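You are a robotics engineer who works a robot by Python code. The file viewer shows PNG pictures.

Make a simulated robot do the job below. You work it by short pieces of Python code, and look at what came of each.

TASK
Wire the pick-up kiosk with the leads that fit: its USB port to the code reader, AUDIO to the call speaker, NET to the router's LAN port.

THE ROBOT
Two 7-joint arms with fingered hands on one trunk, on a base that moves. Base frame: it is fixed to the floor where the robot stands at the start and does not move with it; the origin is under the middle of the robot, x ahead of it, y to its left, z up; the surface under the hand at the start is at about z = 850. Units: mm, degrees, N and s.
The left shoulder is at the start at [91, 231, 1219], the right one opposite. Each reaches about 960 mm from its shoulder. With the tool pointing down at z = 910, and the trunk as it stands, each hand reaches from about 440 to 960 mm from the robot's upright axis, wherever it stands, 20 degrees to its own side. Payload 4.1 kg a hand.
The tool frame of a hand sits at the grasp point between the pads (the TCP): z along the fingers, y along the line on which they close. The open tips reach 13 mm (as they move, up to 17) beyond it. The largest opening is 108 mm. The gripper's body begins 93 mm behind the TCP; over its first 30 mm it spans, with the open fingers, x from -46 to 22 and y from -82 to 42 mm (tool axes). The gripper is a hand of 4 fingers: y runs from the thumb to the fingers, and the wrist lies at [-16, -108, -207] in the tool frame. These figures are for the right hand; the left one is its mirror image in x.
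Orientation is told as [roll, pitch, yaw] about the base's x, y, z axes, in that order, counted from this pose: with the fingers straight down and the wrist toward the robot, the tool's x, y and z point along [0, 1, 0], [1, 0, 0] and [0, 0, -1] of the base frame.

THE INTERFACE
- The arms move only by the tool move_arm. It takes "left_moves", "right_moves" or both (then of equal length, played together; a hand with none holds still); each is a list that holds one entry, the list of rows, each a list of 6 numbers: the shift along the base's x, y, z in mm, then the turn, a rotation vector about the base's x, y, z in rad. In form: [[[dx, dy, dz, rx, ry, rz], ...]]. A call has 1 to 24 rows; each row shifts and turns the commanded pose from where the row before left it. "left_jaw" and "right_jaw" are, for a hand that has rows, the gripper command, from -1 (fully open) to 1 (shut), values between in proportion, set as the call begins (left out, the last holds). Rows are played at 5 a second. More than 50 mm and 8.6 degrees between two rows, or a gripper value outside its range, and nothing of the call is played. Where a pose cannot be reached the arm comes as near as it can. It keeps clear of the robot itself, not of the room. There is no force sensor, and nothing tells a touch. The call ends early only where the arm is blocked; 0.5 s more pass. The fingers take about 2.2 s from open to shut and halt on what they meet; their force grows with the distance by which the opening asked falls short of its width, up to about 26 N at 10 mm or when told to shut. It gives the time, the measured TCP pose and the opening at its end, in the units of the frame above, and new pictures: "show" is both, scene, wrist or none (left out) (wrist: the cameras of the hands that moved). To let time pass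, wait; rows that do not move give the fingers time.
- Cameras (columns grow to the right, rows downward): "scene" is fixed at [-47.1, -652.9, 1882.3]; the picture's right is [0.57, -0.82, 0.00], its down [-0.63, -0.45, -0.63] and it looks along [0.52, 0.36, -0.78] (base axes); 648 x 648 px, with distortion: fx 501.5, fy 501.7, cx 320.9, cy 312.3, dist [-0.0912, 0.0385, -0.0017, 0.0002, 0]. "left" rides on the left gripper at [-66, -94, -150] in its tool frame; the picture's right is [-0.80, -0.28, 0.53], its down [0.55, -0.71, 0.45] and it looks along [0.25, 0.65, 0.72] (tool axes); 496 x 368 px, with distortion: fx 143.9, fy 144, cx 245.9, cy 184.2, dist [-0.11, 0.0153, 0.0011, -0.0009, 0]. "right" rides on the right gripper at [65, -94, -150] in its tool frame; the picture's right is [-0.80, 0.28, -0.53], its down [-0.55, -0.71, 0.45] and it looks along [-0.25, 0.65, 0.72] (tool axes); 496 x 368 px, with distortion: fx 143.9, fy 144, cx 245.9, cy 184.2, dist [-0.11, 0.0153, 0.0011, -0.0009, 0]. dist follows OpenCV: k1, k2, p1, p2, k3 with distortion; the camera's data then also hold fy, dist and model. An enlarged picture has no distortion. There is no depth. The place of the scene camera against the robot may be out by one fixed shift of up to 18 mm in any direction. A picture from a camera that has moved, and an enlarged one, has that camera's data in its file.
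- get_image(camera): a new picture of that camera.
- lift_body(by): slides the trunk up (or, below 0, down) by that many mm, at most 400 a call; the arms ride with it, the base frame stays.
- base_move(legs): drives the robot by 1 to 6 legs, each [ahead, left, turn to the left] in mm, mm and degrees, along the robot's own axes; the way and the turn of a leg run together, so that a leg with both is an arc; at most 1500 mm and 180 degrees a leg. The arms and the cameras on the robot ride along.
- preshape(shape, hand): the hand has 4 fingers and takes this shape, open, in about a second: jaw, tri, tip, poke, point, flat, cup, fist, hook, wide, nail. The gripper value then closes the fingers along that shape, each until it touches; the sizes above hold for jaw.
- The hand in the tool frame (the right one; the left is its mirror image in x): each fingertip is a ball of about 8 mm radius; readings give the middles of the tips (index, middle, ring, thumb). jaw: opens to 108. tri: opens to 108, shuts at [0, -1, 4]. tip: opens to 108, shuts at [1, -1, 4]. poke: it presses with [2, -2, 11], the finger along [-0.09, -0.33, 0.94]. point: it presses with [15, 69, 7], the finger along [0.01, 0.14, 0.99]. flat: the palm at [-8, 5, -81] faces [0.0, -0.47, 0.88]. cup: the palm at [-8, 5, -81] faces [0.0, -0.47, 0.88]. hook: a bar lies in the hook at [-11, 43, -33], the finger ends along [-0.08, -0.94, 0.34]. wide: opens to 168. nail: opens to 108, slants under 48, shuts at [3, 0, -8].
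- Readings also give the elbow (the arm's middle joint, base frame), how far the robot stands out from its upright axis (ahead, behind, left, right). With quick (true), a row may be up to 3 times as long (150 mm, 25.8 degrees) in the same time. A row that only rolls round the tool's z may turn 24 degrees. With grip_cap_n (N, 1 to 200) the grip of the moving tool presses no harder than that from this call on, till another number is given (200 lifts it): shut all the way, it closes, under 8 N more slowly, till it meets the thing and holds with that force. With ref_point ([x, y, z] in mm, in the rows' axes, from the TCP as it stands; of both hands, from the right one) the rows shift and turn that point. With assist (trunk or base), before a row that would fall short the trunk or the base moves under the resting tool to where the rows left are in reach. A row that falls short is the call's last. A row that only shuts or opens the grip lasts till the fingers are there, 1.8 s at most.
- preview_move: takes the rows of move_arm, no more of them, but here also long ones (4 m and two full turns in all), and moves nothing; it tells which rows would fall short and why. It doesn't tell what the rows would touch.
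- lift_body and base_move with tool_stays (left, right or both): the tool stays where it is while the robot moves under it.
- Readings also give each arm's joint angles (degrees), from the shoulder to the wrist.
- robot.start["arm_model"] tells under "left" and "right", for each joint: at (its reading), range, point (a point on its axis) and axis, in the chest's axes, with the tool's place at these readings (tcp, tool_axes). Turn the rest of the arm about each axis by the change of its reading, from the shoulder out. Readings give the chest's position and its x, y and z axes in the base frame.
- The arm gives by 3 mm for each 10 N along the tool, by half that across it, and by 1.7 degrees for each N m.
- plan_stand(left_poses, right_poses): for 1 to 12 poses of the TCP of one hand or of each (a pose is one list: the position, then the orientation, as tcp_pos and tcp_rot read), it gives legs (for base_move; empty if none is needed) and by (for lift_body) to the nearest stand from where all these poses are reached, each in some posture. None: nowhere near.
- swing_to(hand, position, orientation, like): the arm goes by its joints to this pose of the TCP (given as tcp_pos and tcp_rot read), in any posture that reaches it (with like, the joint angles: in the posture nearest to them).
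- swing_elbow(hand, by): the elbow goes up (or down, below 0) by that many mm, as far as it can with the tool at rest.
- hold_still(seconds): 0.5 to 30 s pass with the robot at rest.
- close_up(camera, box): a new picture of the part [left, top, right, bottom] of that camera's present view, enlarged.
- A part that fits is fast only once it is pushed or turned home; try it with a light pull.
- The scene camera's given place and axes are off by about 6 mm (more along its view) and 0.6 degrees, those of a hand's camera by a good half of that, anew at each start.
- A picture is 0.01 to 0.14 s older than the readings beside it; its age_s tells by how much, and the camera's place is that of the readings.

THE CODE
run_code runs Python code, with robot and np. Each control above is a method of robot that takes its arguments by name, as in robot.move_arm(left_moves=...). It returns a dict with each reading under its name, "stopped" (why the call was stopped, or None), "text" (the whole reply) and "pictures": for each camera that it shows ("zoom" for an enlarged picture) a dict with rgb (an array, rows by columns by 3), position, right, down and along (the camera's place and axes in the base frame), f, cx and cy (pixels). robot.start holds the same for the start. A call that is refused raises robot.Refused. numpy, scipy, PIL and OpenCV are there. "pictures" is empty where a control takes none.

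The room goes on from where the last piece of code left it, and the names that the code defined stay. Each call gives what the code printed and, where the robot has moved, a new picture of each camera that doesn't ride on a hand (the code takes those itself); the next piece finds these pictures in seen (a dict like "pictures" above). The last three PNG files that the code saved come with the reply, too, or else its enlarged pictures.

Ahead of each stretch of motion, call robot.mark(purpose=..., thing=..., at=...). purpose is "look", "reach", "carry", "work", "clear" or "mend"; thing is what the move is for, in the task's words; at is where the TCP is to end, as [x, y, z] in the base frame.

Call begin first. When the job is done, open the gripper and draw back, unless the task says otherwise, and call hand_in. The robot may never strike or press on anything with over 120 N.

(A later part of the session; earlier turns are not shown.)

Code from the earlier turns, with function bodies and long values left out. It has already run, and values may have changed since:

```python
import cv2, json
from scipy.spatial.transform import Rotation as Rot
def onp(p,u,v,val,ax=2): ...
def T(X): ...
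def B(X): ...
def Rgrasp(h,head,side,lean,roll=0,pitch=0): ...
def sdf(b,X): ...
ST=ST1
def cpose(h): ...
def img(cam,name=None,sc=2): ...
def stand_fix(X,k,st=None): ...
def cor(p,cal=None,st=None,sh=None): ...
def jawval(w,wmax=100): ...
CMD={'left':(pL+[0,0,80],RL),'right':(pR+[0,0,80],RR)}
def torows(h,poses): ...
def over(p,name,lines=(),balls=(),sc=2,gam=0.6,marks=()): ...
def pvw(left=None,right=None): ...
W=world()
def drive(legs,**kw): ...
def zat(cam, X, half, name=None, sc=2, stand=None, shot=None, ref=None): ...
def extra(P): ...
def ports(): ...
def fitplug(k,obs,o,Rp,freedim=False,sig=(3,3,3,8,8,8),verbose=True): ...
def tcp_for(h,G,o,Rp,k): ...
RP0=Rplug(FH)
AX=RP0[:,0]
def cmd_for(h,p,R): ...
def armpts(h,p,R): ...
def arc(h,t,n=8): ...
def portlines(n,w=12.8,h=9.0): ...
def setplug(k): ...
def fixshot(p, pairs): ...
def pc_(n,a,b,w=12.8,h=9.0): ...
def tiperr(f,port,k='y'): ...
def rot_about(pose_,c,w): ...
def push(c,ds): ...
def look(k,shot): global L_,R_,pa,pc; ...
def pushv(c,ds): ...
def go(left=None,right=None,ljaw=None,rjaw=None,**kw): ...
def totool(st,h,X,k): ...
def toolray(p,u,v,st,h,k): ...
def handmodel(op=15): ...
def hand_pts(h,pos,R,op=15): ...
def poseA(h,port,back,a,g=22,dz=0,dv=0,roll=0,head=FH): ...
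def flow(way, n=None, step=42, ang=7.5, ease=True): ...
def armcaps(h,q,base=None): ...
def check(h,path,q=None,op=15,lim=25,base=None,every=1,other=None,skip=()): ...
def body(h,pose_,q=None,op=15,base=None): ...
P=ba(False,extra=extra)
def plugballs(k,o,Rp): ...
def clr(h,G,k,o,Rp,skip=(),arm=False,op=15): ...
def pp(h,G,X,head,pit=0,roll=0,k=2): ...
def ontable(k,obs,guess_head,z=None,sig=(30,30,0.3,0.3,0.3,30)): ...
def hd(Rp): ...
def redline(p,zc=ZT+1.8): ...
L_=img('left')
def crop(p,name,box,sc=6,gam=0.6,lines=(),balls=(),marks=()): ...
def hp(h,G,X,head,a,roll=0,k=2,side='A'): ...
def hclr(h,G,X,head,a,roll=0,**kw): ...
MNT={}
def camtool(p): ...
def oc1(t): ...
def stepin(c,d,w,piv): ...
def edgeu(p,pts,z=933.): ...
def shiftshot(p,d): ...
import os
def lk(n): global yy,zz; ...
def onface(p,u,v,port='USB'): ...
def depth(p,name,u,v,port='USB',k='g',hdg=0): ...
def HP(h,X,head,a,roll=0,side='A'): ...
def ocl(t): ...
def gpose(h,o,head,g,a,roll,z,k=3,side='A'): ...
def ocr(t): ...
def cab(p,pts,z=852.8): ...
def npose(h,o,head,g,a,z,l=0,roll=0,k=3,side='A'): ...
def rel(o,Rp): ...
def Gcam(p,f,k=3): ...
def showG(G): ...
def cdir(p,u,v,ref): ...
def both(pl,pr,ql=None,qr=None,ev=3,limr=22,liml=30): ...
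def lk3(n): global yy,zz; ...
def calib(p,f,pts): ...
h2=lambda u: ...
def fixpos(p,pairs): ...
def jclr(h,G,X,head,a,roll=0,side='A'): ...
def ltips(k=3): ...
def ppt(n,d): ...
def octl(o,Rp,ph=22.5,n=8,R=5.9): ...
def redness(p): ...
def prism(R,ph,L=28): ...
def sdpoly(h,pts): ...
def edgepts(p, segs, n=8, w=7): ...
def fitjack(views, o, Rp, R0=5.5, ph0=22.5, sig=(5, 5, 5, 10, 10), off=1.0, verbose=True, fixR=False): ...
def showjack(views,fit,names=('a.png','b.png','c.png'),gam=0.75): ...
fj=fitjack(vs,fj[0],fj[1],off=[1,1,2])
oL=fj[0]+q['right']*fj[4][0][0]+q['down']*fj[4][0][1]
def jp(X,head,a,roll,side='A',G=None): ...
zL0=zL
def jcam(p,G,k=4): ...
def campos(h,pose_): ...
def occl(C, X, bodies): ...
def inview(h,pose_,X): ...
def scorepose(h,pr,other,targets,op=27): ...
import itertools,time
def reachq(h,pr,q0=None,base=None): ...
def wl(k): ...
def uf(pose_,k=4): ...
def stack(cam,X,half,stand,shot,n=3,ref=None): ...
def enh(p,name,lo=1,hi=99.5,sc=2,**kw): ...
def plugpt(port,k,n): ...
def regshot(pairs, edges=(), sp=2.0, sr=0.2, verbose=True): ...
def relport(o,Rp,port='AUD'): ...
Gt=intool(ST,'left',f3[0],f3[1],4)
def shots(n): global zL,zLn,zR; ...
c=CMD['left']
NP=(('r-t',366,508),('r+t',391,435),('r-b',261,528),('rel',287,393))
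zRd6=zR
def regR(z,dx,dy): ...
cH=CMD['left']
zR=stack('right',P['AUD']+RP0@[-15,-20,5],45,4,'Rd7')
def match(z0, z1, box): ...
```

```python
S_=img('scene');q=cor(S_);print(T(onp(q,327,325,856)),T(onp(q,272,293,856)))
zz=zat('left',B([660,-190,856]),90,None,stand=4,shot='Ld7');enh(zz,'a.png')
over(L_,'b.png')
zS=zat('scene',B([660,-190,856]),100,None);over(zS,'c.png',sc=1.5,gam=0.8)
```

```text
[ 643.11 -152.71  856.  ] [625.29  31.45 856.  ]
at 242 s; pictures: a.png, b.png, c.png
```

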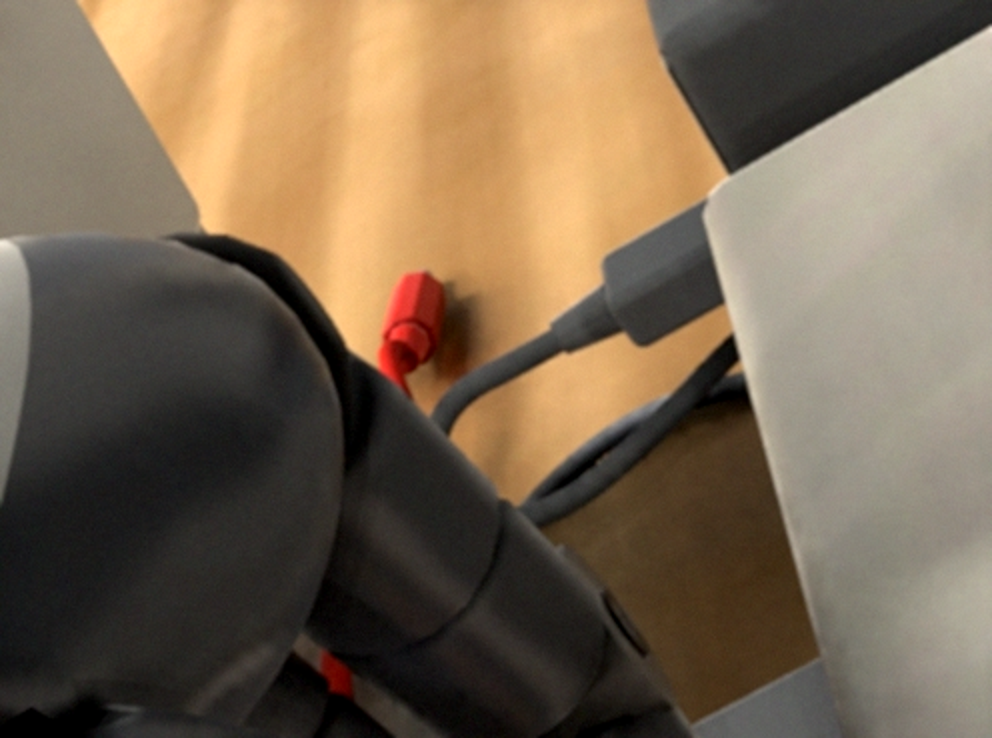

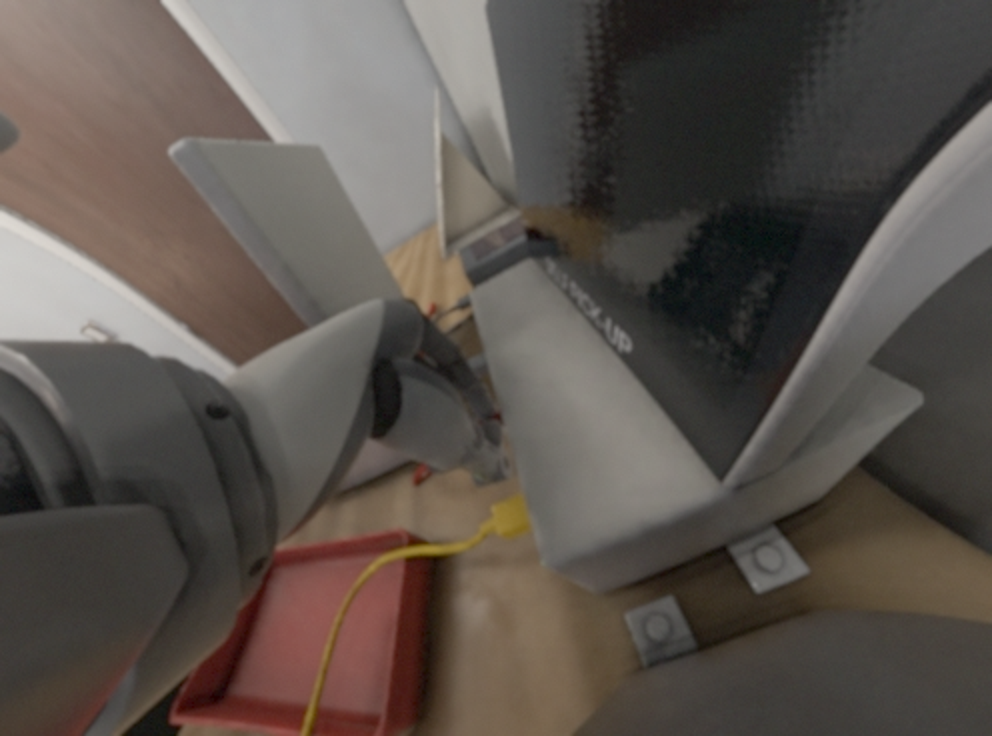

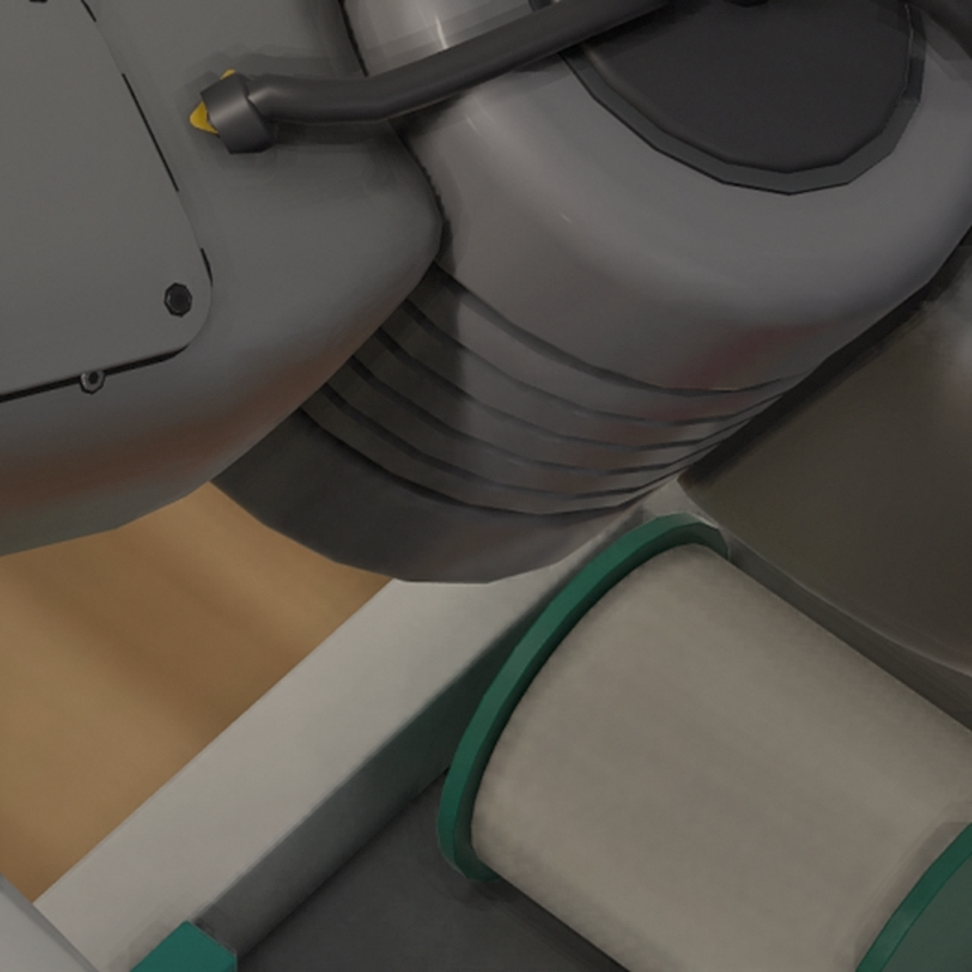

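```python
q=cor(zz);print('r1 front',T(onp(q,h2(424),h2(290),856.4)),'rear',T(onp(q,h2(409),h2(340),857)))
S_T=T(P['spk']);print(S_T)
Mx=np.diag([-1,1,1.]);Gm=Gcam(zL0,(oL,fj[1]))
def mirrorG(G): 
    R=Mx@G[1]@np.diag([1,-1,1.]);return Mx@G[0],R
GR=mirrorG((np.array([-22.8,0,-1.]),Gt[1]));showG(GR);print(np.linalg.det(GR[1]))
def jpr(X,head,a,roll,G=None):
    G=G or GR;R=Rgrasp('right',head,'A',-a,roll);return B(np.array(X,float))-R@G[0],R
for a in (-3,-6,-9,-12):
    for roll in (0,15,-15):
        p_=jpr(S_T,0,a,roll);print(a,roll,'cam',T(campos('right',p_)).round(),jclr('right',GR,S_T,0,a,roll))
qR=np.array(ST['right_joint angles'])
pick=npose('right',B([640,-140,856]),95,20,0,860.5,k=4)
for vb in (-250,-300,-340,-380,-420):
    for cz in (1333,1270,1220):
        b=(*B([41,vb,0])[:2],-6.3,cz)
        q1,e1,m1=reachq('right',pick,np.array([50.,20,-80,90,10,-40,10]),b);q2,e2,m2=reachq('right',jpr(S_T,0,-9,0),np.array([80.,10,-110,80,70,-90,150]),b)
        print(vb,cz,'pick',q1.round(),round(e1),round(m1),'spk',q2.round(),round(e2),round(m2))
```

```text
r1 front [ 643.49 -134.87  856.4 ] rear [ 639.87 -154.68  857.  ]
[ 722.48 -608.28  889.75]
G [22.8  0.  -1. ] a0 -9.4 yaw -2.4 roll 0.1
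0.9999999999999959
-3 0 cam [ 757. -514. 1041.] {'spk:idx': 11.4, 'spk:thB': 4.6, 'spk:idxK': 5.4, 'spk:th': 12.6, 'spk:idxP': 10.1, 'spk:palm': 5.9, 'spk:thP': 11.8}
-3 15 cam [ 757. -557. 1060.] {'spk:idx': 11.4, 'spk:thB': 4.6, 'spk:idxK': 10.0, 'spk:th': 12.6, 'spk:idxP': 10.2, 'spk:palm': 8.0, 'spk:thP': 11.8}
-3 -15 cam [ 757. -478. 1011.] {'lid:wrist': -1.3, 'spk:idx': 11.4, 'spk:thB': 8.9, 'spk:idxK': 5.4, 'spk:th': 12.6, 'spk:idxP': 10.1, 'spk:palm': 5.9, 'spk:thP': 12.0}
-6 0 cam [ 749. -514. 1042.] {'spk:idx': 11.9, 'spk:thB': 9.2, 'spk:idxK': 9.8, 'spk:th': 12.8, 'spk:idxP': 11.4, 'spk:palm': 10.9, 'spk:thP': 13.3}
-6 15 cam [ 749. -557. 1061.] {'spk:idx': 11.9, 'spk:thB': 9.2, 'spk:idxK': 11.9, 'spk:th': 12.8, 'spk:idxP': 11.4, 'spk:palm': 13.2, 'spk:thP': 13.3}
-6 -15 cam [ 749. -478. 1013.] {'lid:wrist': -1.4, 'spk:idx': 11.9, 'spk:thB': 12.8, 'spk:idxK': 9.8, 'spk:th': 12.8, 'spk:idxP': 11.4, 'spk:palm': 10.9, 'spk:thP': 13.3}
-9 0 cam [ 741. -514. 1044.] {'spk:idx': 11.9, 'spk:thB': 13.8, 'spk:idxK': 13.6, 'spk:th': 12.4, 'spk:idxP': 11.8, 'spk:thP': 13.9}
-9 15 cam [ 741. -557. 1063.] {'spk:idx': 11.9, 'spk:thB': 13.8, 'spk:idxK': 13.6, 'spk:th': 12.4, 'spk:idxP': 11.8, 'spk:thP': 13.9}
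-9 -15 cam [ 741. -478. 1014.] {'lid:wrist': -0.5, 'spk:idx': 11.9, 'spk:idxK': 13.6, 'spk:th': 12.4, 'spk:idxP': 11.8, 'spk:thP': 13.9}
-12 0 cam [ 733. -514. 1044.] {'spk:idx': 11.4, 'spk:th': 12.0, 'spk:idxP': 12.2}
-12 15 cam [ 733. -557. 1063.] {'spk:idx': 11.4, 'spk:th': 12.0, 'spk:idxP': 12.2}
-12 -15 cam [ 733. -477. 1015.] {'lid:wrist': 1.5, 'spk:idx': 11.4, 'spk:th': 12.0, 'spk:idxP': 12.2}
-250 1333 pick [ 33.   2. -56.  82.  -4. -78.  62.] 0 25 spk [  44.   46.  -65.   90.   33. -101.  146.] 0 14
-250 1270 pick [ 36.   3. -54.  90.  -1. -87.  61.] 0 26 spk [  54.   53.  -73.   99.   44. -102.  152.] 0 13
-250 1220 pick [ 40.   5. -54.  95.   3. -94.  62.] 0 21 spk [  62.   58.  -79.  104.   52. -102.  155.] 0 13
-300 1333 pick [ 39.  -1. -62.  75.  -1. -77.  70.] 0 22 spk [  47.   42.  -69.   90.   35. -104.  151.] 0 11
-300 1270 pick [ 42.  -0. -59.  83.   2. -86.  67.] 0 23 spk [  57.   49.  -76.   99.   47. -105.  157.] 0 10
-300 1220 pick [ 45.   1. -58.  89.   5. -92.  67.] 0 23 spk [  65.   53.  -81.  104.   55. -105.  160.] 0 10
-340 1333 pick [ 46.  -3. -69.  69.   5. -75.  77.] 0 20 spk [  50.   38.  -71.   90.   37. -106.  154.] 0 9
-340 1270 pick [ 48.  -2. -65.  77.   7. -84.  74.] 0 21 spk [  59.   45.  -78.   98.   49. -107.  160.] 0 8
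-340 1220 pick [ 51.  -1. -63.  83.  10. -90.  74.] 0 22 spk [  67.   49.  -82.  103.   57. -107.  163.] 0 8
-380 1333 pick [ 55.  -6. -80.  62.  15. -72.  87.] 0 17 spk [  52.   34.  -73.   88.   39. -107.  157.] 0 8
-380 1270 pick [ 56.  -4. -73.  71.  15. -81.  83.] 0 19 spk [  61.   40.  -79.   97.   51. -109.  163.] 0 6
-380 1220 pick [ 59.  -3. -70.  77.  18. -87.  81.] 0 20 spk [  69.   44.  -83.  102.   59. -108.  166.] 0 6
-420 1333 pick [ 67. -11. -94.  54.  31. -65.  97.] 0 12 spk [  54.   30.  -74.   86.   40. -109.  159.] 0 6
-420 1270 pick [ 67.  -7. -85.  64.  28. -75.  92.] 0 16 spk [  63.   36.  -80.   95.   52. -110.  166.] 0 5
-420 1220 pick [ 69.  -6. -79.  70.  28. -81.  90.] 0 17 spk [  71.   39.  -83.  100.   61. -110.  169.] 0 3
at 242 s; pictures: none, as the robot has not moved
```

```python
for hh in (80,95):
    pk=npose('right',B([642,-131,856]),hh,20,0,860.5,k=4)
    print(hh,[x.round() if hasattr(x,'round') else x for x in reachq('right',pk,np.array([67.,-11,-94,54,31,-65,97]))])
for roll in (0,10,20,30):
    print(roll,[x.round() if hasattr(x,'round') else x for x in reachq('right',jpr(S_T+[-17,0,0],0,-9,roll),np.array([54.,30,-74,86,40,-109,159]))],jclr('right',GR,S_T,0,-9,roll))
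pk=npose('right',B([642,-131,856]),82,20,0,860.5,k=4)
way=[HP('right',(660,-680,1130),150,25),HP('right',(660,-400,1150),110,10),HP('right',(650,-170,1130),85,0),(pk[0]+[0,0,60],pk[1]),pk]
print(robot.preview_move(right_moves=[torows('right',way)])['text'])
```

```text
80 [array([  82.,  -23., -126.,   35.,   73.,  -61.,  113.]), np.float64(195.0), np.float64(0.0)]
95 [array([  74.,  -23., -105.,   31.,   47.,  -55.,   95.]), np.float64(161.0), np.float64(0.0)]
0 [array([  56.,   23.,  -76.,   85.,   42., -112.,  165.]), np.float64(0.0), np.float64(3.0)] {'spk:idx': 11.9, 'spk:thB': 13.8, 'spk:idxK': 13.6, 'spk:th': 12.4, 'spk:idxP': 11.8, 'spk:thP': 13.9}
10 [array([  49.,   25.,  -65.,   89.,   37., -110.,  160.]), np.float64(0.0), np.float64(5.0)] {'spk:idx': 11.9, 'spk:thB': 13.8, 'spk:idxK': 13.6, 'spk:th': 12.4, 'spk:idxP': 11.8, 'spk:thP': 13.9}
20 [array([  43.,   25.,  -55.,   92.,   34., -106.,  154.]), np.float64(0.0), np.float64(9.0)] {'spk:idx': 11.9, 'spk:thB': 13.8, 'spk:idxK': 13.7, 'spk:th': 12.4, 'spk:idxP': 11.8, 'spk:thP': 13.9}
30 [array([  37.,   25.,  -45.,   95.,   34., -102.,  148.]), np.float64(0.0), np.float64(13.0)] {'spk:idx': 11.9, 'spk:thB': 13.8, 'spk:th': 12.4, 'spk:idxP': 11.8, 'spk:thP': 13.9}
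right hand would fall short: row 3, 4, 5 (row 3: the arm would meet the other arm; short by 104.0 mm and 12.0 degrees; the last pose is in reach with the trunk moved by -250.0 mm; with assist the robot looks for a place from which the rows are in reach)
right fingertips at the last pose, as now bent (base frame): [[637.0, -233.0, 859.0], [611.0, -236.0, 902.0], [603.0, -253.0, 911.0], [595.0, -223.0, 860.0]]
at 242 s; pictures: scene
```

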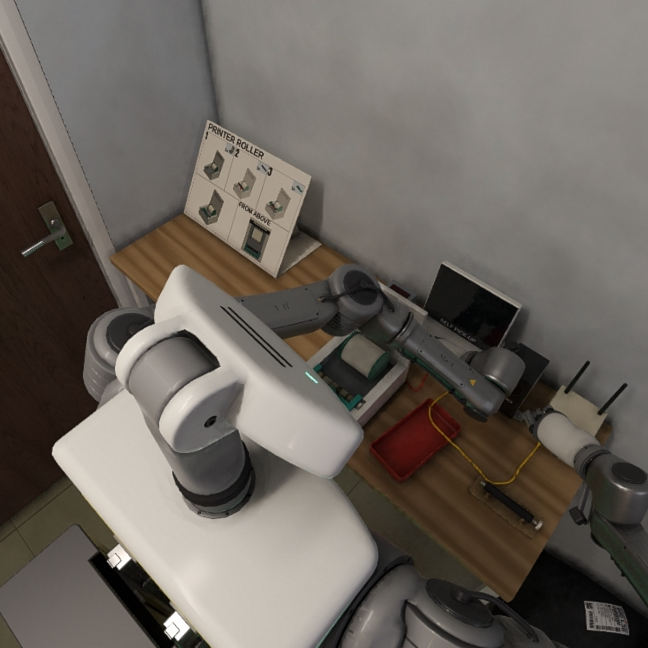

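```python
b5=(*B([41,-335,0])[:2],-6.3,1333.)
ycab=np.array([[686,-499.5,889],[660,-497,884],[630,-488,882],[605,-487,880],[585,-510,880],[575,-550,879],[568,-590,876],[555,-640,868],[552,-690,866],[580,-716,866],[630,-720,876],[683,-722,889]],float)
yc=np.concatenate([np.linspace(a,b,8) for a,b in zip(ycab[:-1],ycab[1:])]);ycb=(['ycab']*len(yc),yc,np.full(len(yc),4.))
W['audplug']=(np.array([705.,-438,889.8]),np.eye(3),np.array([19.,5.5,5.5]))
def nailthumb(h,pose_):
    # the thumb's outer joint as it stands in the nail shape
    C=np.array([[0,-16,-9],[0,-26,-10],[0,-36,-11],[4,-36,-11],[-4,-36,-11],[0,-38,-22],[0,-40,-34],[0,-41,-46]],float)*([1,1,1] if h=='right' else [-1,1,1]);return ['nth']*len(C),T(pose_[0]+C@pose_[1].T),np.array([8,8,9,8,8,9,9,11.])
def addb(a,b): return a[0]+b[0],np.vstack([a[1],b[1]]),np.concatenate([a[2],b[2]])
# check of this thumb model on the last picture
nt=nailthumb('left',(stand_fix(cpose('left')[0],4)[0],cpose('left')[1]));regR(zR,1,17)
enh(zR,'a.png',balls=[(B(x),r_) for x,r_ in zip(nt[1],nt[2])])
rng=np.random.default_rng(0);res={}
for roll in (10,20):
    pre=jpr(S_T+[-17,0,0],0,-9,roll);qq,_,_=reachq('right',pre,np.array([43.,35,-60,92,34,-104,150]),b5);br=addb(body('right',pre,q=qq,base=b5),nailthumb('right',pre))
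    tg=[P['spk']-AX*0.5,P['spk']-AX*8];out=[];t0=time.time()
    for i in range(9000):
        X=rng.uniform([540,-560,900],[680,-330,1080]).round();hh=round(rng.uniform(-200,-90));a=round(rng.uniform(0,75));ro=round(rng.uniform(-40,30))
        pl_=HP('left',X,hh,a,ro);C=campos('left',pl_);iv=inview('left',pl_,P['spk'])
        if abs(iv[1])>46 or abs(iv[0])>54: continue
        if min(o[1] for t in tg for o in occl(C,t,[br,ycb]))<3: continue
        N,Xs,rr=hand_pts('left',*pl_,27)
        if min((sdf(b,Xs)-rr).min() for b in W.values())<22 or (np.linalg.norm(Xs[:,None]-br[1][None],axis=2)-rr[:,None]-br[2][None]).min()<30: continue
        if min(o[1] for t in tg for o in occl(C,t,[(N,Xs,rr)]))<4: continue
        S=T(C)+np.linspace(0.02,0.93,50)[:,None]*(S_T-T(C))
        if min(sdf(b,S).min() for k,b in W.items())<4: continue
        q,e,m=reachq('left',pl_,np.array([60.,50,-90,105,10,-40,70]),b5)
        if e>1 or m<10: continue
        bl2=body('left',pl_,q=q,op=27,base=b5);dW=min((sdf(b,bl2[1])-bl2[2]).min() for b in W.values());do=(np.linalg.norm(bl2[1][:,None]-br[1][None],axis=2)-bl2[2][:,None]-br[2][None]).min()
        d=T(P['spk']-C);
        if dW>22 and do>30: out.append((tuple(X),hh,a,ro,'clr',round(dW),round(do),'occ',min(o[1] for t in tg for o in occl(C,t,[br])),T(C).round(),'az %.0f el %.0f'%(np.degrees(np.arctan2(-d[1],d[0])),np.degrees(np.arcsin(-d[2]/np.linalg.norm(d)))),round(np.linalg.norm(d)),iv,q.round()))
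    print(roll,len(out),time.time()-t0);res[roll]=out
    for o in sorted(out,key=lambda o:o[11])[:10]: print('  ',[float(x) for x in o[0]],*o[1:])
```

```text
10 5 5.323484182357788
   [542.0, -520.0, 914.0] -131 55 -3 clr 25 40 occ 3.8 [ 367. -581.  951.] az 4 el 10 362 [ -7. -11.] [  73.  -13. -112.   80.   22. -100.   64.]
   [602.0, -371.0, 1069.0] -186 28 16 clr 39 62 occ 3.0 [ 486. -240. 1141.] az 57 el 30 504 [10.  6.] [  77.   50. -100.  117.    4.  -13.   45.]
   [606.0, -366.0, 1071.0] -194 26 23 clr 32 71 occ 6.3 [ 516. -212. 1132.] az 62 el 28 509 [10. 13.] [ 72.  51. -96. 108.  -2.   7.  48.]
   [605.0, -358.0, 1066.0] -174 8 30 clr 25 81 occ 5.5 [ 503. -217. 1140.] az 61 el 29 514 [ 9. 11.] [ 67.  52. -92. 110.   6.   3.  57.]
   [603.0, -330.0, 1078.0] -173 18 14 clr 41 101 occ 4.0 [ 480. -223. 1174.] az 58 el 32 536 [ 8. -1.] [  80.   55. -101.  122.   20.  -19.   45.]
20 9 4.754817247390747
   [600.0, -422.0, 1079.0] -186 15 28 clr 38 45 occ 3.5 [ 513. -269. 1148.] az 58 el 33 475 [ 9. 19.] [ 74.  45. -96. 106.   8.   4.  52.]
   [584.0, -358.0, 1004.0] -198 63 13 clr 41 119 occ 3.7 [ 457. -218.  992.] az 56 el 12 482 [15.  2.] [ 44.  46. -81. 108. -61. -14.  55.]
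   [596.0, -348.0, 977.0] -195 55 9 clr 24 132 occ 4.2 [ 466. -212.  994.] az 57 el 12 483 [7. 0.] [ 52.  47. -91. 108. -43. -17.  46.]
   [611.0, -400.0, 1080.0] -195 23 25 clr 29 68 occ 5.1 [ 530. -241. 1142.] az 62 el 31 485 [11. 17.] [ 76.  47. -97. 104.   2.  10.  49.]
   [566.0, -356.0, 979.0] -189 59 17 clr 23 130 occ 3.1 [ 420. -236.  971.] az 51 el 10 486 [12. -0.] [ 44.  45. -88. 110. -56. -28.  55.]
   [605.0, -395.0, 1070.0] -178 17 2 clr 35 55 occ 3.1 [ 495. -301. 1191.] az 53 el 38 487 [2. 1.] [  92.   41. -104.  117.   45.  -26.   30.]
   [603.0, -373.0, 1051.0] -173 12 6 clr 22 79 occ 3.6 [ 495. -278. 1173.] az 55 el 35 491 [ 0. -1.] [  87.   45. -104.  117.   41.  -23.   35.]
   [607.0, -365.0, 1039.0] -196 26 12 clr 26 94 occ 4.1 [ 518. -221. 1123.] az 62 el 28 496 [3. 8.] [  83.   48. -109.  109.    7.    1.   40.]
   [599.0, -379.0, 1074.0] -192 19 28 clr 38 88 occ 4.6 [ 519. -219. 1136.] az 62 el 29 503 [ 9. 17.] [ 72.  50. -95. 105.   2.  12.  51.]
at 242 s; pictures: a.png
```

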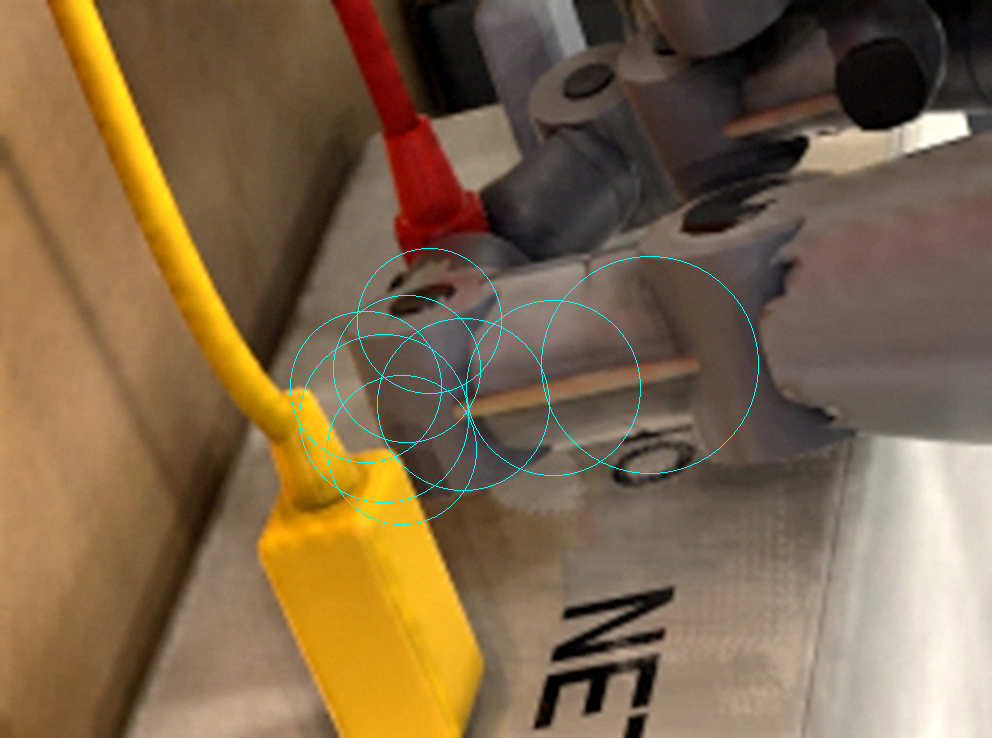

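```python
def nailthumb(h,pose_):
    C=np.array([[1,-10,-9],[1,-20,-12],[0,-33,-18],[5,-33,-18],[-5,-33,-18],[0,-36,-30],[0,-38,-42],[0,-39,-56]],float)*([1,1,1] if h=='right' else [-1,1,1]);return ['nth']*len(C),T(pose_[0]+C@pose_[1].T),np.array([7.5,8,8,7,7,9,9.5,11.])
def nailbody(h,pose_,q,base=None):
    N,X,rr=body(h,pose_,q=q,base=base);keep=[i for i,n in enumerate(N) if n not in('th','thP')];return addb(([N[i] for i in keep],X[keep],rr[keep]),nailthumb(h,pose_))
res={}
for roll in (12,22):
    pre=jpr(S_T+[-17,0,0],0,-10,roll);qq,_,_=reachq('right',pre,np.array([43.,35,-60,92,34,-104,150]),b5);br=nailbody('right',pre,qq,b5)
    tg=[P['spk']-AX*3,P['spk']-AX*10];out=[];t0=time.time();n=0
    while time.time()-t0<14:
        Cc=rng.uniform([400,-560,900],[580,-300,1040]);C=B(Cc)
        if min(o[1] for t in tg for o in occl(C,t,[br,ycb]))<2.5: continue
        S=Cc+np.linspace(0.0,0.93,50)[:,None]*(S_T-Cc)
        if min(sdf(b,S).min() for k,b in W.items())<4 or min(sdf(b,Cc[None])[0] for b in W.values())<30: continue
        for j in range(40):
            hh=round(rng.uniform(-250,-70));a=round(rng.uniform(0,90));ro=round(rng.uniform(-60,45));R=Rgrasp('left',hh,'A',-a,ro);X=T(C-R@MNT['left'][0]).round();pl_=(B(X),R)
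            iv=inview('left',pl_,P['spk'])
            if abs(iv[1])>46 or abs(iv[0])>54: continue
            N,Xs,rr=hand_pts('left',*pl_,20)
            if min((sdf(b,Xs)-rr).min() for b in W.values())<20 or (np.linalg.norm(Xs[:,None]-br[1][None],axis=2)-rr[:,None]-br[2][None]).min()<30: continue
            if min(o[1] for t in tg for o in occl(C,t,[(N,Xs,rr)]))<6: continue
            q,e,m=reachq('left',pl_,np.array([60.,40,-90,105,10,-40,60]),b5)
            if e>1 or m<10: continue
            bl2=body('left',pl_,q=q,op=27,base=b5);dW=min((sdf(b,bl2[1])-bl2[2]).min() for b in W.values());do=(np.linalg.norm(bl2[1][:,None]-br[1][None],axis=2)-bl2[2][:,None]-br[2][None]).min()
            d=T(P['spk']-C)
            if dW>20 and do>30: out.append((tuple(X),hh,a,ro,'clr',round(dW),round(do),'occ',min(o[1] for t in tg for o in occl(C,t,[br])),T(C).round(),'az %.0f el %.0f'%(np.degrees(np.arctan2(-d[1],d[0])),np.degrees(np.arcsin(-d[2]/np.linalg.norm(d)))),round(np.linalg.norm(d)),iv,q.round()))
    print(roll,len(out));res[roll]=out
    for o in sorted(out,key=lambda o:o[11])[:12]: print('  ',[float(x) for x in o[0]],*o[1:])
zSp=stack('right',P['spk']+[0,0,10],50,4,'Rd7',n=6);enh(zSp,'a.png',gam=0.45,marks=[P['spk']+RP0@[0,0,8]])
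zSs=stack('scene',P['spk']+[0,0,10],60,None,None,n=6);enh(zSs,'b.png',gam=0.45,sc=1.5)
```

```text
12 198
   [542.0, -558.0, 962.0] -245 81 -31 clr 23 43 occ 4.3 [ 567. -372.  974.] az 57 el 17 295 [43. 26.] [ 48.  19. -76.  81. -67.  25.   1.]
   [591.0, -568.0, 941.0] -223 79 -33 clr 25 40 occ 2.9 [ 541. -387.  962.] az 51 el 14 295 [25. 19.] [  69.   15. -107.   83.  -41.  -18.    9.]
   [547.0, -567.0, 945.0] -236 88 -48 clr 26 57 occ 2.6 [ 552. -380.  974.] az 53 el 16 297 [39. 15.] [  68.   18. -104.   83.  -69.   -7.   11.]
   [555.0, -555.0, 948.0] -243 79 -38 clr 26 50 occ 4.3 [ 569. -369.  977.] az 57 el 17 298 [38. 23.] [ 58.  21. -88.  82. -67.  13.   6.]
   [602.0, -550.0, 940.0] -223 76 -33 clr 22 38 occ 3.8 [ 548. -371.  968.] az 54 el 15 305 [20. 18.] [  70.   17. -108.   85.  -36.  -18.    7.]
   [629.0, -532.0, 942.0] -218 84 -46 clr 23 44 occ 5.5 [ 568. -356.  975.] az 59 el 16 308 [14. 10.] [  70.   18. -110.   85.  -31.  -25.  -10.]
   [531.0, -550.0, 954.0] -248 78 -40 clr 38 51 occ 2.6 [ 558. -366.  989.] az 56 el 19 309 [43. 24.] [ 60.  22. -91.  85. -67.  13.   6.]
   [571.0, -541.0, 919.0] -243 58 -32 clr 21 32 occ 2.6 [ 558. -366.  989.] az 56 el 19 309 [22. 32.] [  80.   16. -116.   85.  -29.   -2.   10.]
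   [593.0, -537.0, 933.0] -236 67 -39 clr 32 36 occ 3.4 [ 563. -360.  990.] az 57 el 19 312 [21. 22.] [  78.   18. -115.   87.  -26.  -12.   -0.]
   [556.0, -534.0, 963.0] -247 75 -30 clr 37 40 occ 5.9 [ 579. -349.  989.] az 61 el 18 312 [37. 26.] [ 56.  24. -84.  83. -59.  22.   4.]
   [529.0, -557.0, 950.0] -240 75 -20 clr 22 61 occ 4.3 [ 532. -368.  959.] az 52 el 13 314 [39. 36.] [ 51.  20. -83.  84. -61.  17.  12.]
   [560.0, -547.0, 971.0] -230 89 -34 clr 23 39 occ 4.4 [ 549. -359.  971.] az 55 el 15 315 [35. 14.] [ 47.  21. -77.  85. -81.  11.  12.]
22 425
   [588.0, -608.0, 931.0] -232 72 -34 clr 34 31 occ 4.9 [ 557. -426.  970.] az 48 el 18 259 [32. 25.] [  73.   10. -109.   76.  -37.   -9.   11.]
   [553.0, -591.0, 931.0] -244 67 -20 clr 22 48 occ 7.8 [ 561. -405.  961.] az 52 el 15 270 [37. 40.] [ 61.  14. -91.  74. -48.  18.  11.]
   [543.0, -595.0, 936.0] -245 77 -49 clr 25 66 occ 3.8 [ 552. -413.  987.] az 49 el 21 277 [43. 20.] [  76.   12. -113.   82.  -49.   -8.    3.]
   [604.0, -561.0, 920.0] -230 58 -18 clr 24 35 occ 9.0 [ 563. -384.  971.] az 55 el 16 287 [14. 29.] [  72.   15. -107.   77.  -27.    1.   18.]
   [551.0, -571.0, 945.0] -240 84 -42 clr 22 67 occ 9.0 [ 563. -384.  971.] az 55 el 16 287 [40. 19.] [ 55.  18. -85.  80. -76.  12.   8.]
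   [584.0, -570.0, 930.0] -234 73 -38 clr 27 57 occ 8.4 [ 558. -388.  972.] az 53 el 17 287 [28. 23.] [  73.   15. -111.   81.  -39.  -10.    7.]
   [532.0, -575.0, 943.0] -240 90 -50 clr 21 77 occ 7.9 [ 554. -390.  972.] az 52 el 17 288 [45. 14.] [ 56.  18. -88.  81. -81.   9.   4.]
   [592.0, -568.0, 920.0] -234 56 -36 clr 21 31 occ 3.2 [ 544. -403.  999.] az 49 el 22 293 [19. 28.] [  82.   10. -117.   88.    7.  -19.  -15.]
   [557.0, -586.0, 954.0] -235 83 -52 clr 38 51 occ 3.2 [ 544. -403.  999.] az 49 el 22 293 [37. 11.] [  76.   13. -114.   88.  -32.  -20.  -15.]
   [530.0, -587.0, 958.0] -247 70 -32 clr 59 54 occ 3.2 [ 544. -403.  999.] az 49 el 22 293 [45. 32.] [  71.   17. -102.   84.  -50.    6.   12.]
   [556.0, -558.0, 918.0] -247 58 -26 clr 22 55 occ 8.2 [ 561. -380.  980.] az 55 el 18 294 [28. 39.] [  74.   16. -108.   80.  -37.    9.   14.]
   [606.0, -565.0, 972.0] -221 82 -33 clr 38 35 occ 6.9 [ 555. -384.  986.] az 53 el 19 296 [26. 10.] [  71.   17. -106.   85.  -43.  -18.   10.]
at 242 s; pictures: a.png, b.png
```

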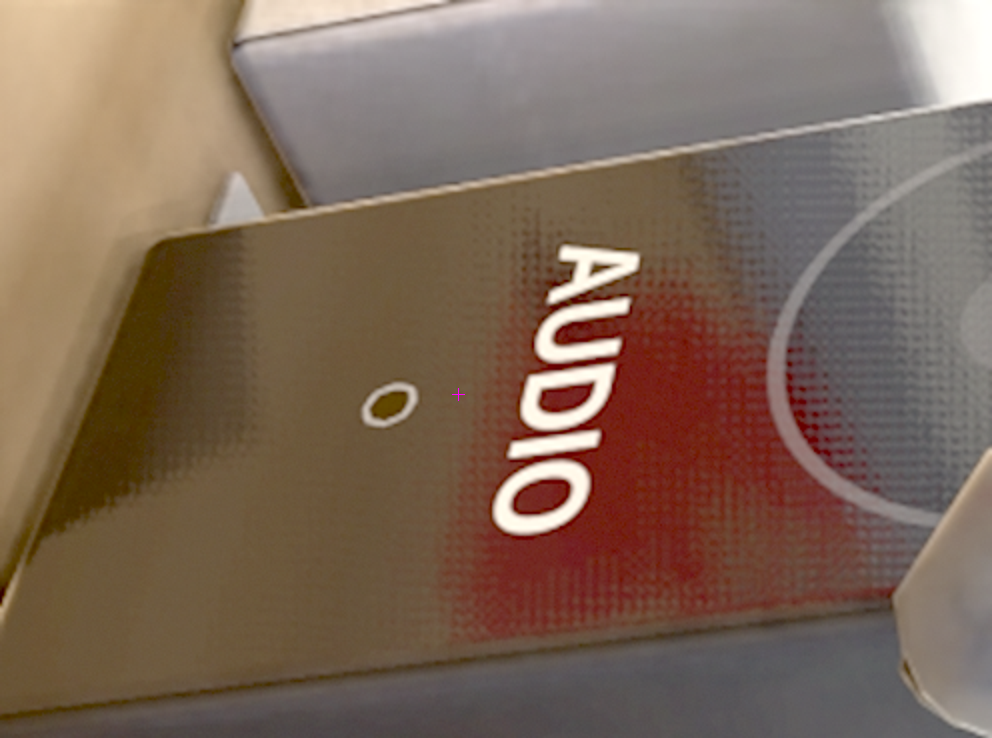

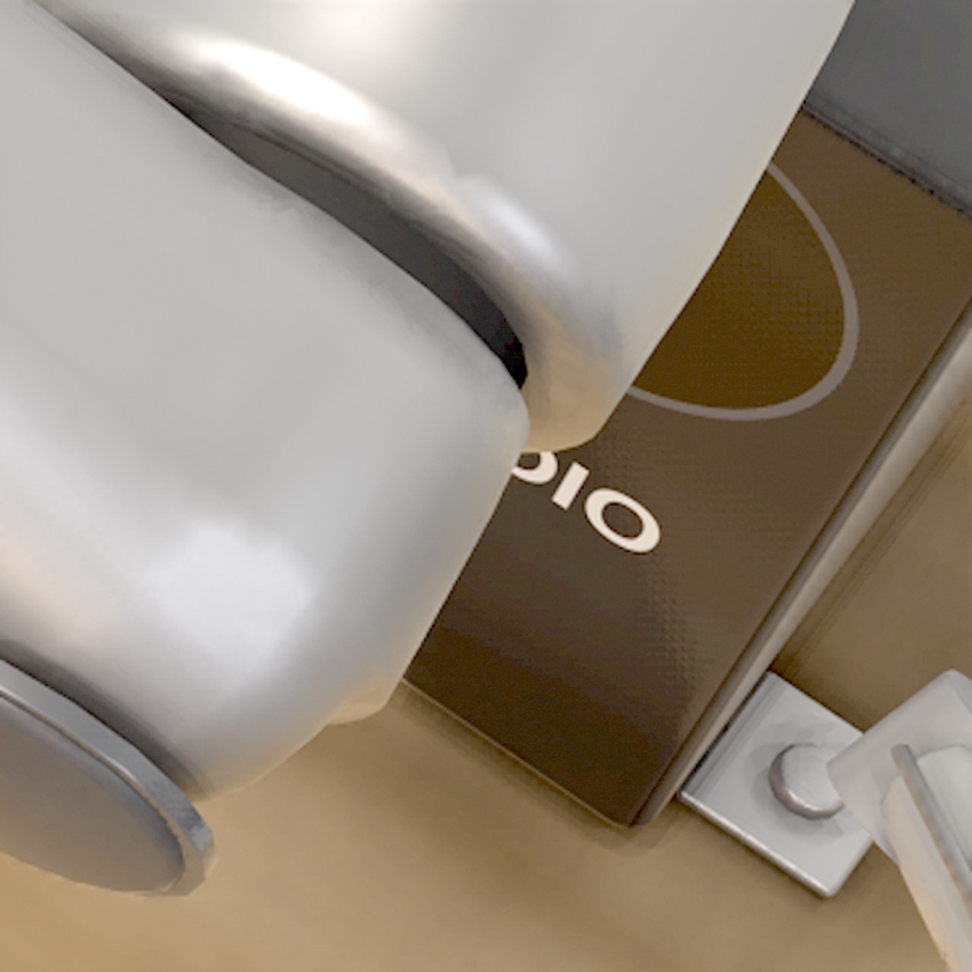

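```python
h_=onface(zSp,389,404,'spk');print('hole',T(h_),'model',S_T)
fixpos(zSp,[(P['spk'],389,404)]) if False else None
SL={n:RP0.T@(onface(zSp,u,v,'spk')-h_) for n,(u,v) in dict(Abl=(563,243),Atop=(638,262),Abr=(547,302),Ib=(510,449),It=(600,437),Oc=(541,497),botL=(150,240),ringb=(772,380)).items()}
print({k:v.round(1).tolist() for k,v in SL.items()})
r=go(left=pushv(cH,[(-2.3,0,0.4)]))
robot.mark(purpose='clear',thing='audio jack in the kiosk AUDIO port',at=[float(x) for x in B([600,-100,1150])])
r=go(left=[CMD['left']],ljaw=jawval(20,108))
look(4,'d8');zR=stack('right',P['AUD']+RP0@[-15,-20,5],45,4,'Rd8');enh(zR,'a.png');zL=stack('left',P['AUD']+RP0@[-25,-15,5],55,4,'Ld8');enh(zL,'b.png',gam=0.75)
```

```text
hole [ 722.48 -608.16  889.97] model [ 722.48 -608.28  889.75]
{'Abl': [-0.0, 21.5, 15.3], 'Atop': [-0.0, 16.4, 24.6], 'Abr': [0.0, 12.2, 15.1], 'Ib': [-0.0, -9.2, 15.2], 'It': [-0.0, -9.3, 24.7], 'Oc': [-0.0, -16.6, 19.9], 'botL': [-0.0, 33.7, -37.4], 'ringb': [-0.0, -4.7, 41.9]}
 err left [-0.08 -1.46 -0.23] [-0.12 -0.12  0.71]
t=243.2 stopped=None base=[-19.4, -483.9, -6.3] chestz=1333.8
 left: T=[ 701.71 -435.49  885.7 ] rot=[-8.7, -10.7, 84.3] w=4.2 nail q=[74.5, 4.6, -100.2, 61.3, 65.9, -105.3, 170.3] el=[ 483. -321. 1219.] tips=[-2.5, 9.4, -9.2],[-2.4, -9.7, -9.3]
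 right: T=[ 676.3  -709.83  964.5 ] rot=[-39.7, -11.8, 82.5] w=27.2 nail q=[38.0, 67.9, -71.0, 99.4, -20.0, 8.6, 37.2] el=[  304. -1044.  1228.] tips=[1.0, 21.0, -7.7],[-0.8, -21.5, -9.2]
 >> ["left joints allow a turn about the tool's z of: [240.0, -30.0]"]
 err left [-0.16 -3.19  1.67] [-0.11 -0.02  0.63]
t=244.7 stopped=None base=[-19.3, -483.9, -6.3] chestz=1333.8
 left: T=[ 701.63 -437.21  887.6 ] rot=[-8.6, -10.7, 84.2] w=20.1 nail q=[74.5, 4.6, -100.2, 61.2, 66.0, -105.3, 170.2] el=[ 483. -321. 1219.] tips=[-2.3, 18.1, -7.2],[-1.4, -18.4, -9.0]
 right: T=[ 676.42 -710.02  964.6 ] rot=[-39.7, -11.8, 82.5] w=27.2 nail q=[38.1, 67.9, -71.0, 99.4, -20.1, 8.6, 37.2] el=[  304. -1044.  1228.] tips=[1.0, 21.0, -7.7],[-0.8, -21.5, -9.2]
 >> ["left joints allow a turn about the tool's z of: [240.0, -30.0]"]
at 245 s; pictures: scene, a.png, b.png
```

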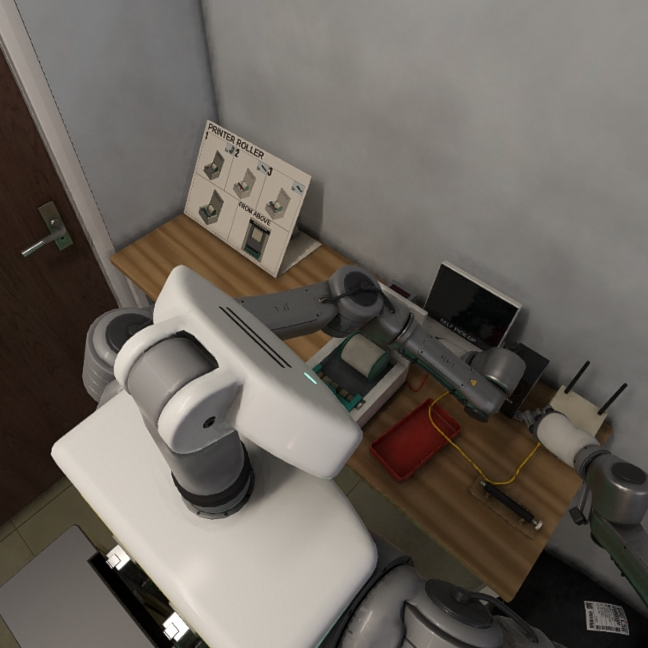

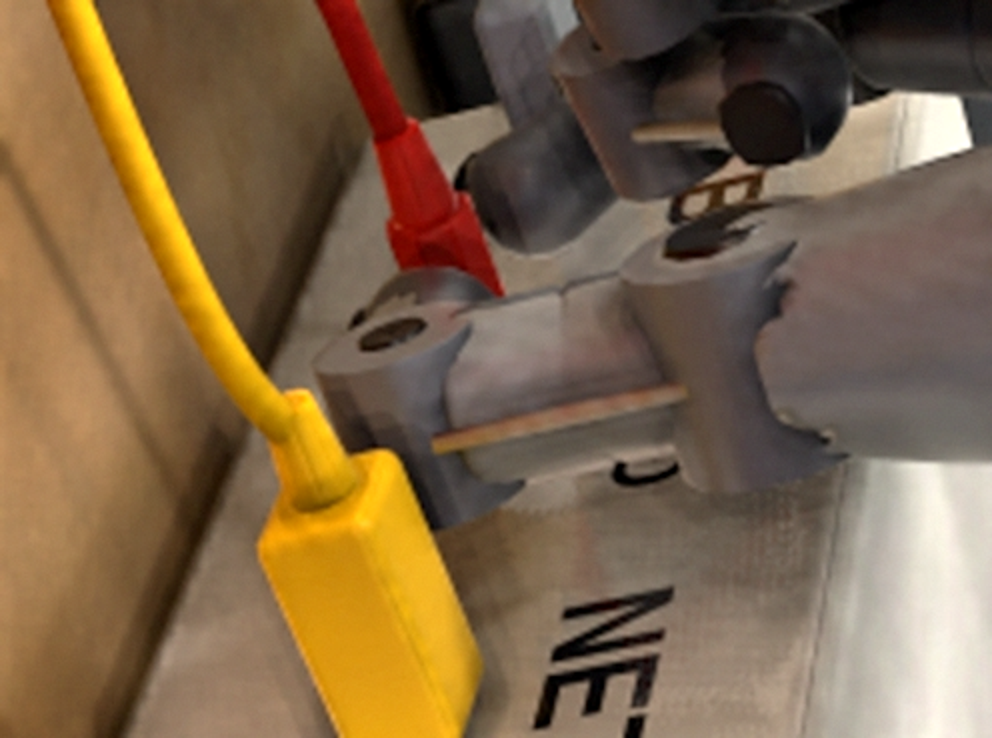

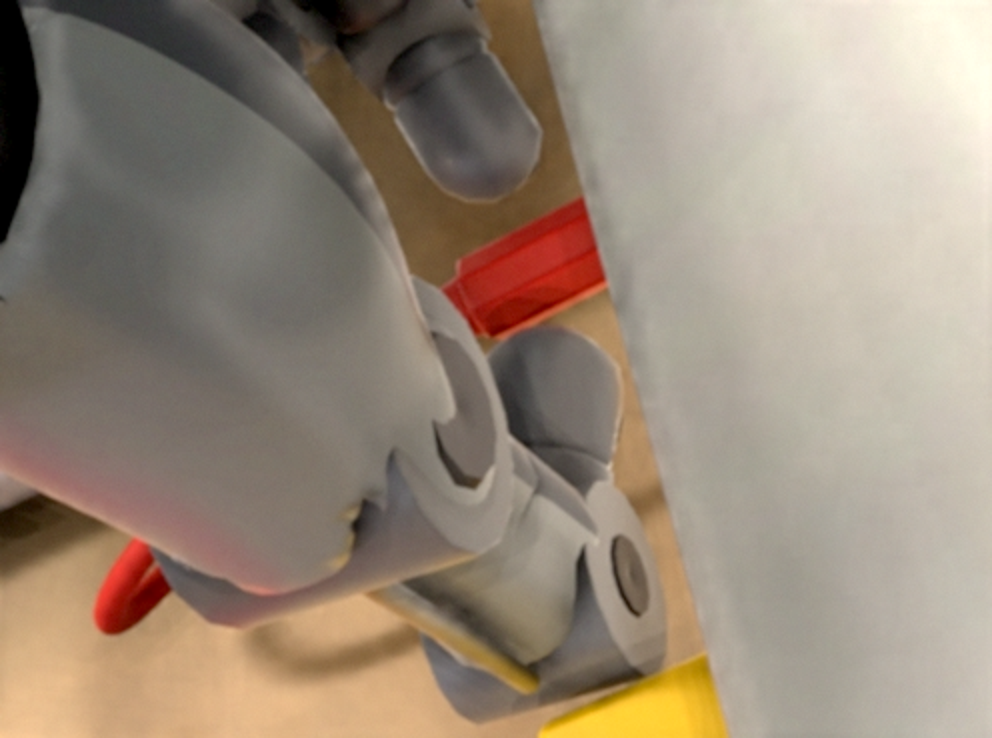

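```python
c=CMD['left'];print(T(c[0]))
up=-c[1][:,2]
w1=[c,(c[0]+[0,0,22]+B([-2,-2,0]),c[1]),uf(HP('left',(696,-450,965),-3,-4,9)),uf(HP('left',(688,-462,1050),-14,0,5)),uf(HP('left',(672,-452,1130),-32,3,0))]
pl1=flow(w1,n=13,step=36)
w2=[pl1[-1],uf(HP('left',(640,-330,1160),-75,10,0)),uf(HP('left',(610,-170,1160),-125,22,0)),uf(HP('left',(600,-70,1130),-160,30,0))]
wall=w1+w2[1:]
pl=flow(wall,n=36,step=40)
pr=flow([CMD['right'],HP('right',(672,-715,1030),165,32,-6),HP('right',(668,-700,1130),135,15,0)],n=24)
pr=[CMD['right']]*6+pr+[pr[-1]]*6
ql,qr=both([(stand_fix(p_,4)[0],R_l) for p_,R_l in pl],pr,ev=3,limr=25,liml=20)
pvw(left=pl[:18],right=pr[:18])
print(max(np.linalg.norm(a[0]-b[0]) for a,b in zip(pl[:-1],pl[1:])),max(np.degrees(Rot.from_matrix(a[1]@b[1].T).magnitude()) for a,b in zip(pl[:-1],pl[1:])))
```

```text
[ 701.79 -434.02  885.93]
0 0 [ 677. -710. 965.] q [ 38. 67. -70. 98. -20. 10. 37.] e 0.0 ['other idxK/fore=51'] | 0 [ 701. -439. 903.] q [ 71.  5. -93.  61.  58. -110. 167.] e 0.0 ['lid:ring=9', 'kiosk:idxP=14', 'netplug:th=17', 'audplug:th=7'] | 
1 0 [ 677. -710. 965.] q [ 38. 67. -70. 98. -20. 10. 37.] e 0.0 ['other mid/fore=55'] | 0 [ 699. -441. 921.] q [ 75.  7. -95.  65.  64. -110. 168.] e 0.0 ['lid:ring=10', 'kiosk:idxP=15', 'audplug:th=18'] | 
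2 0 [ 677. -710. 965.] q [ 38. 67. -70. 98. -20. 10. 37.] e 0.0 ['other mid/fore=66'] | 0 [ 698. -445. 941.] q [ 80.  8. -99.  69.  72. -107. 169.] e 0.0 ['lid:ring=12', 'kiosk:idx=17'] | 
3 0 [ 677. -710. 965.] q [ 38. 67. -70. 98. -20. 10. 37.] e 0.0 [] | 0 [ 696. -450. 962.] q [ 86.  9. -103.  71.  80. -104. 169.] e 0.0 ['lid:ring=14'] | 
4 0 [ 677. -710. 965.] q [ 38. 67. -70. 98. -20. 10. 37.] e 0.0 [] | 0 [ 694. -453. 985.] q [ 93.  10. -108.  75.  87. -99. 168.] e 0.0 ['lid:ring=15'] | 
5 0 [ 677. -710. 965.] q [ 38. 67. -70. 98. -20. 10. 37.] e 0.0 [] | 0 [ 692. -458. 1010.] q [ 103.  9. -118.  79.  98. -89. 165.] e 0.0 ['lid:ring=17'] | 
6 0 [ 676. -710. 970.] q [ 39. 68. -72. 99. -20.  8. 39.] e 0.0 [] | 0 [ 690. -461. 1035.] q [ 112.  6. -126.  82. 108. -79. 160.] e 0.0 ['lid:ring=18'] | 
7 0 [ 676. -711. 977.] q [ 42. 69. -75. 101. -20.  6. 41.] e 0.0 [] | 0 [ 687. -462. 1060.] q [ 116.  9. -126.  86. 108. -77. 157.] e 0.0 ['lid:ring=20'] | 
9 0 [ 675. -713. 992.] q [ 48. 72. -81. 104. -20.  2. 47.] e 0.0 [] | 0 [ 677. -457. 1112.] q [ 118.  18. -119.  96. 101. -79. 151.] e 0.0 [] | 
12 0 [ 673. -715. 1017.] q [ 62. 75. -96. 109. -15. -6. 53.] e 0.0 [] | 0 [ 665. -434. 1142.] q [ 114.  30. -110. 107.  87. -84. 141.] e 0.0 [] | 
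15 0 [ 672. -715. 1042.] q [ 74.  76. -107. 115.  -3. -13.  52.] e 0.0 [] | 0 [ 651. -380. 1156.] q [ 110.  43. -107. 120.  73. -84. 127.] e 0.0 [] | 
18 0 [ 671. -714. 1066.] q [ 79.  77. -107. 121.  16. -20.  44.] e 0.0 [] | 0 [ 638. -322. 1160.] q [ 103.  56. -104. 129.  60. -81. 108.] e 0.0 [] | 
21 0 [ 670. -711. 1089.] q [ 80.  77. -102. 124.  31. -29.  38.] e 0.0 [] | 0 [ 626. -266. 1160.] q [ 96.  69. -101. 135.  47. -75.  87.] e 0.0 [] | 
24 0 [ 669. -707. 1108.] q [ 81. 77. -97. 126. 41. -36. 37.] e 0.0 [] | 0 [ 616. -211. 1160.] q [ 92.  81. -103. 138.  41. -61.  67.] e 0.0 [] | 
27 0 [ 668. -703. 1123.] q [ 81. 76. -93. 127. 48. -42. 38.] e 0.0 [] | 0 [ 609. -162. 1160.] q [ 92.  91. -107. 137.  40. -45.  45.] e 0.0 [] | 
30 0 [ 668. -700. 1130.] q [ 80. 75. -89. 127. 51. -46. 38.] e 0.0 [] | 0 [ 604. -121. 1151.] q [ 87.  98. -105. 135.  45. -30.  22.] e 0.0 [] | 
33 0 [ 668. -700. 1130.] q [ 78. 75. -87. 127. 52. -47. 37.] e 0.0 [] | 0 [ 601. -88. 1138.] q [ 82. 102. -101. 131.  64. -20.  -9.] e 0.0 [] | 
35 0 [ 668. -700. 1130.] q [ 77. 75. -85. 127. 52. -48. 37.] e 0.0 [] | 0 [ 600. -70. 1130.] q [ 80. 103. -98. 129. 85. -19. -36.] e 0.0 [] | 
left_moves max step 27.5 6.0
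right_moves max step 8.5 2.5
every row is in reach
27.459317310791757 6.022397134357195
at 245 s; pictures: scene
```

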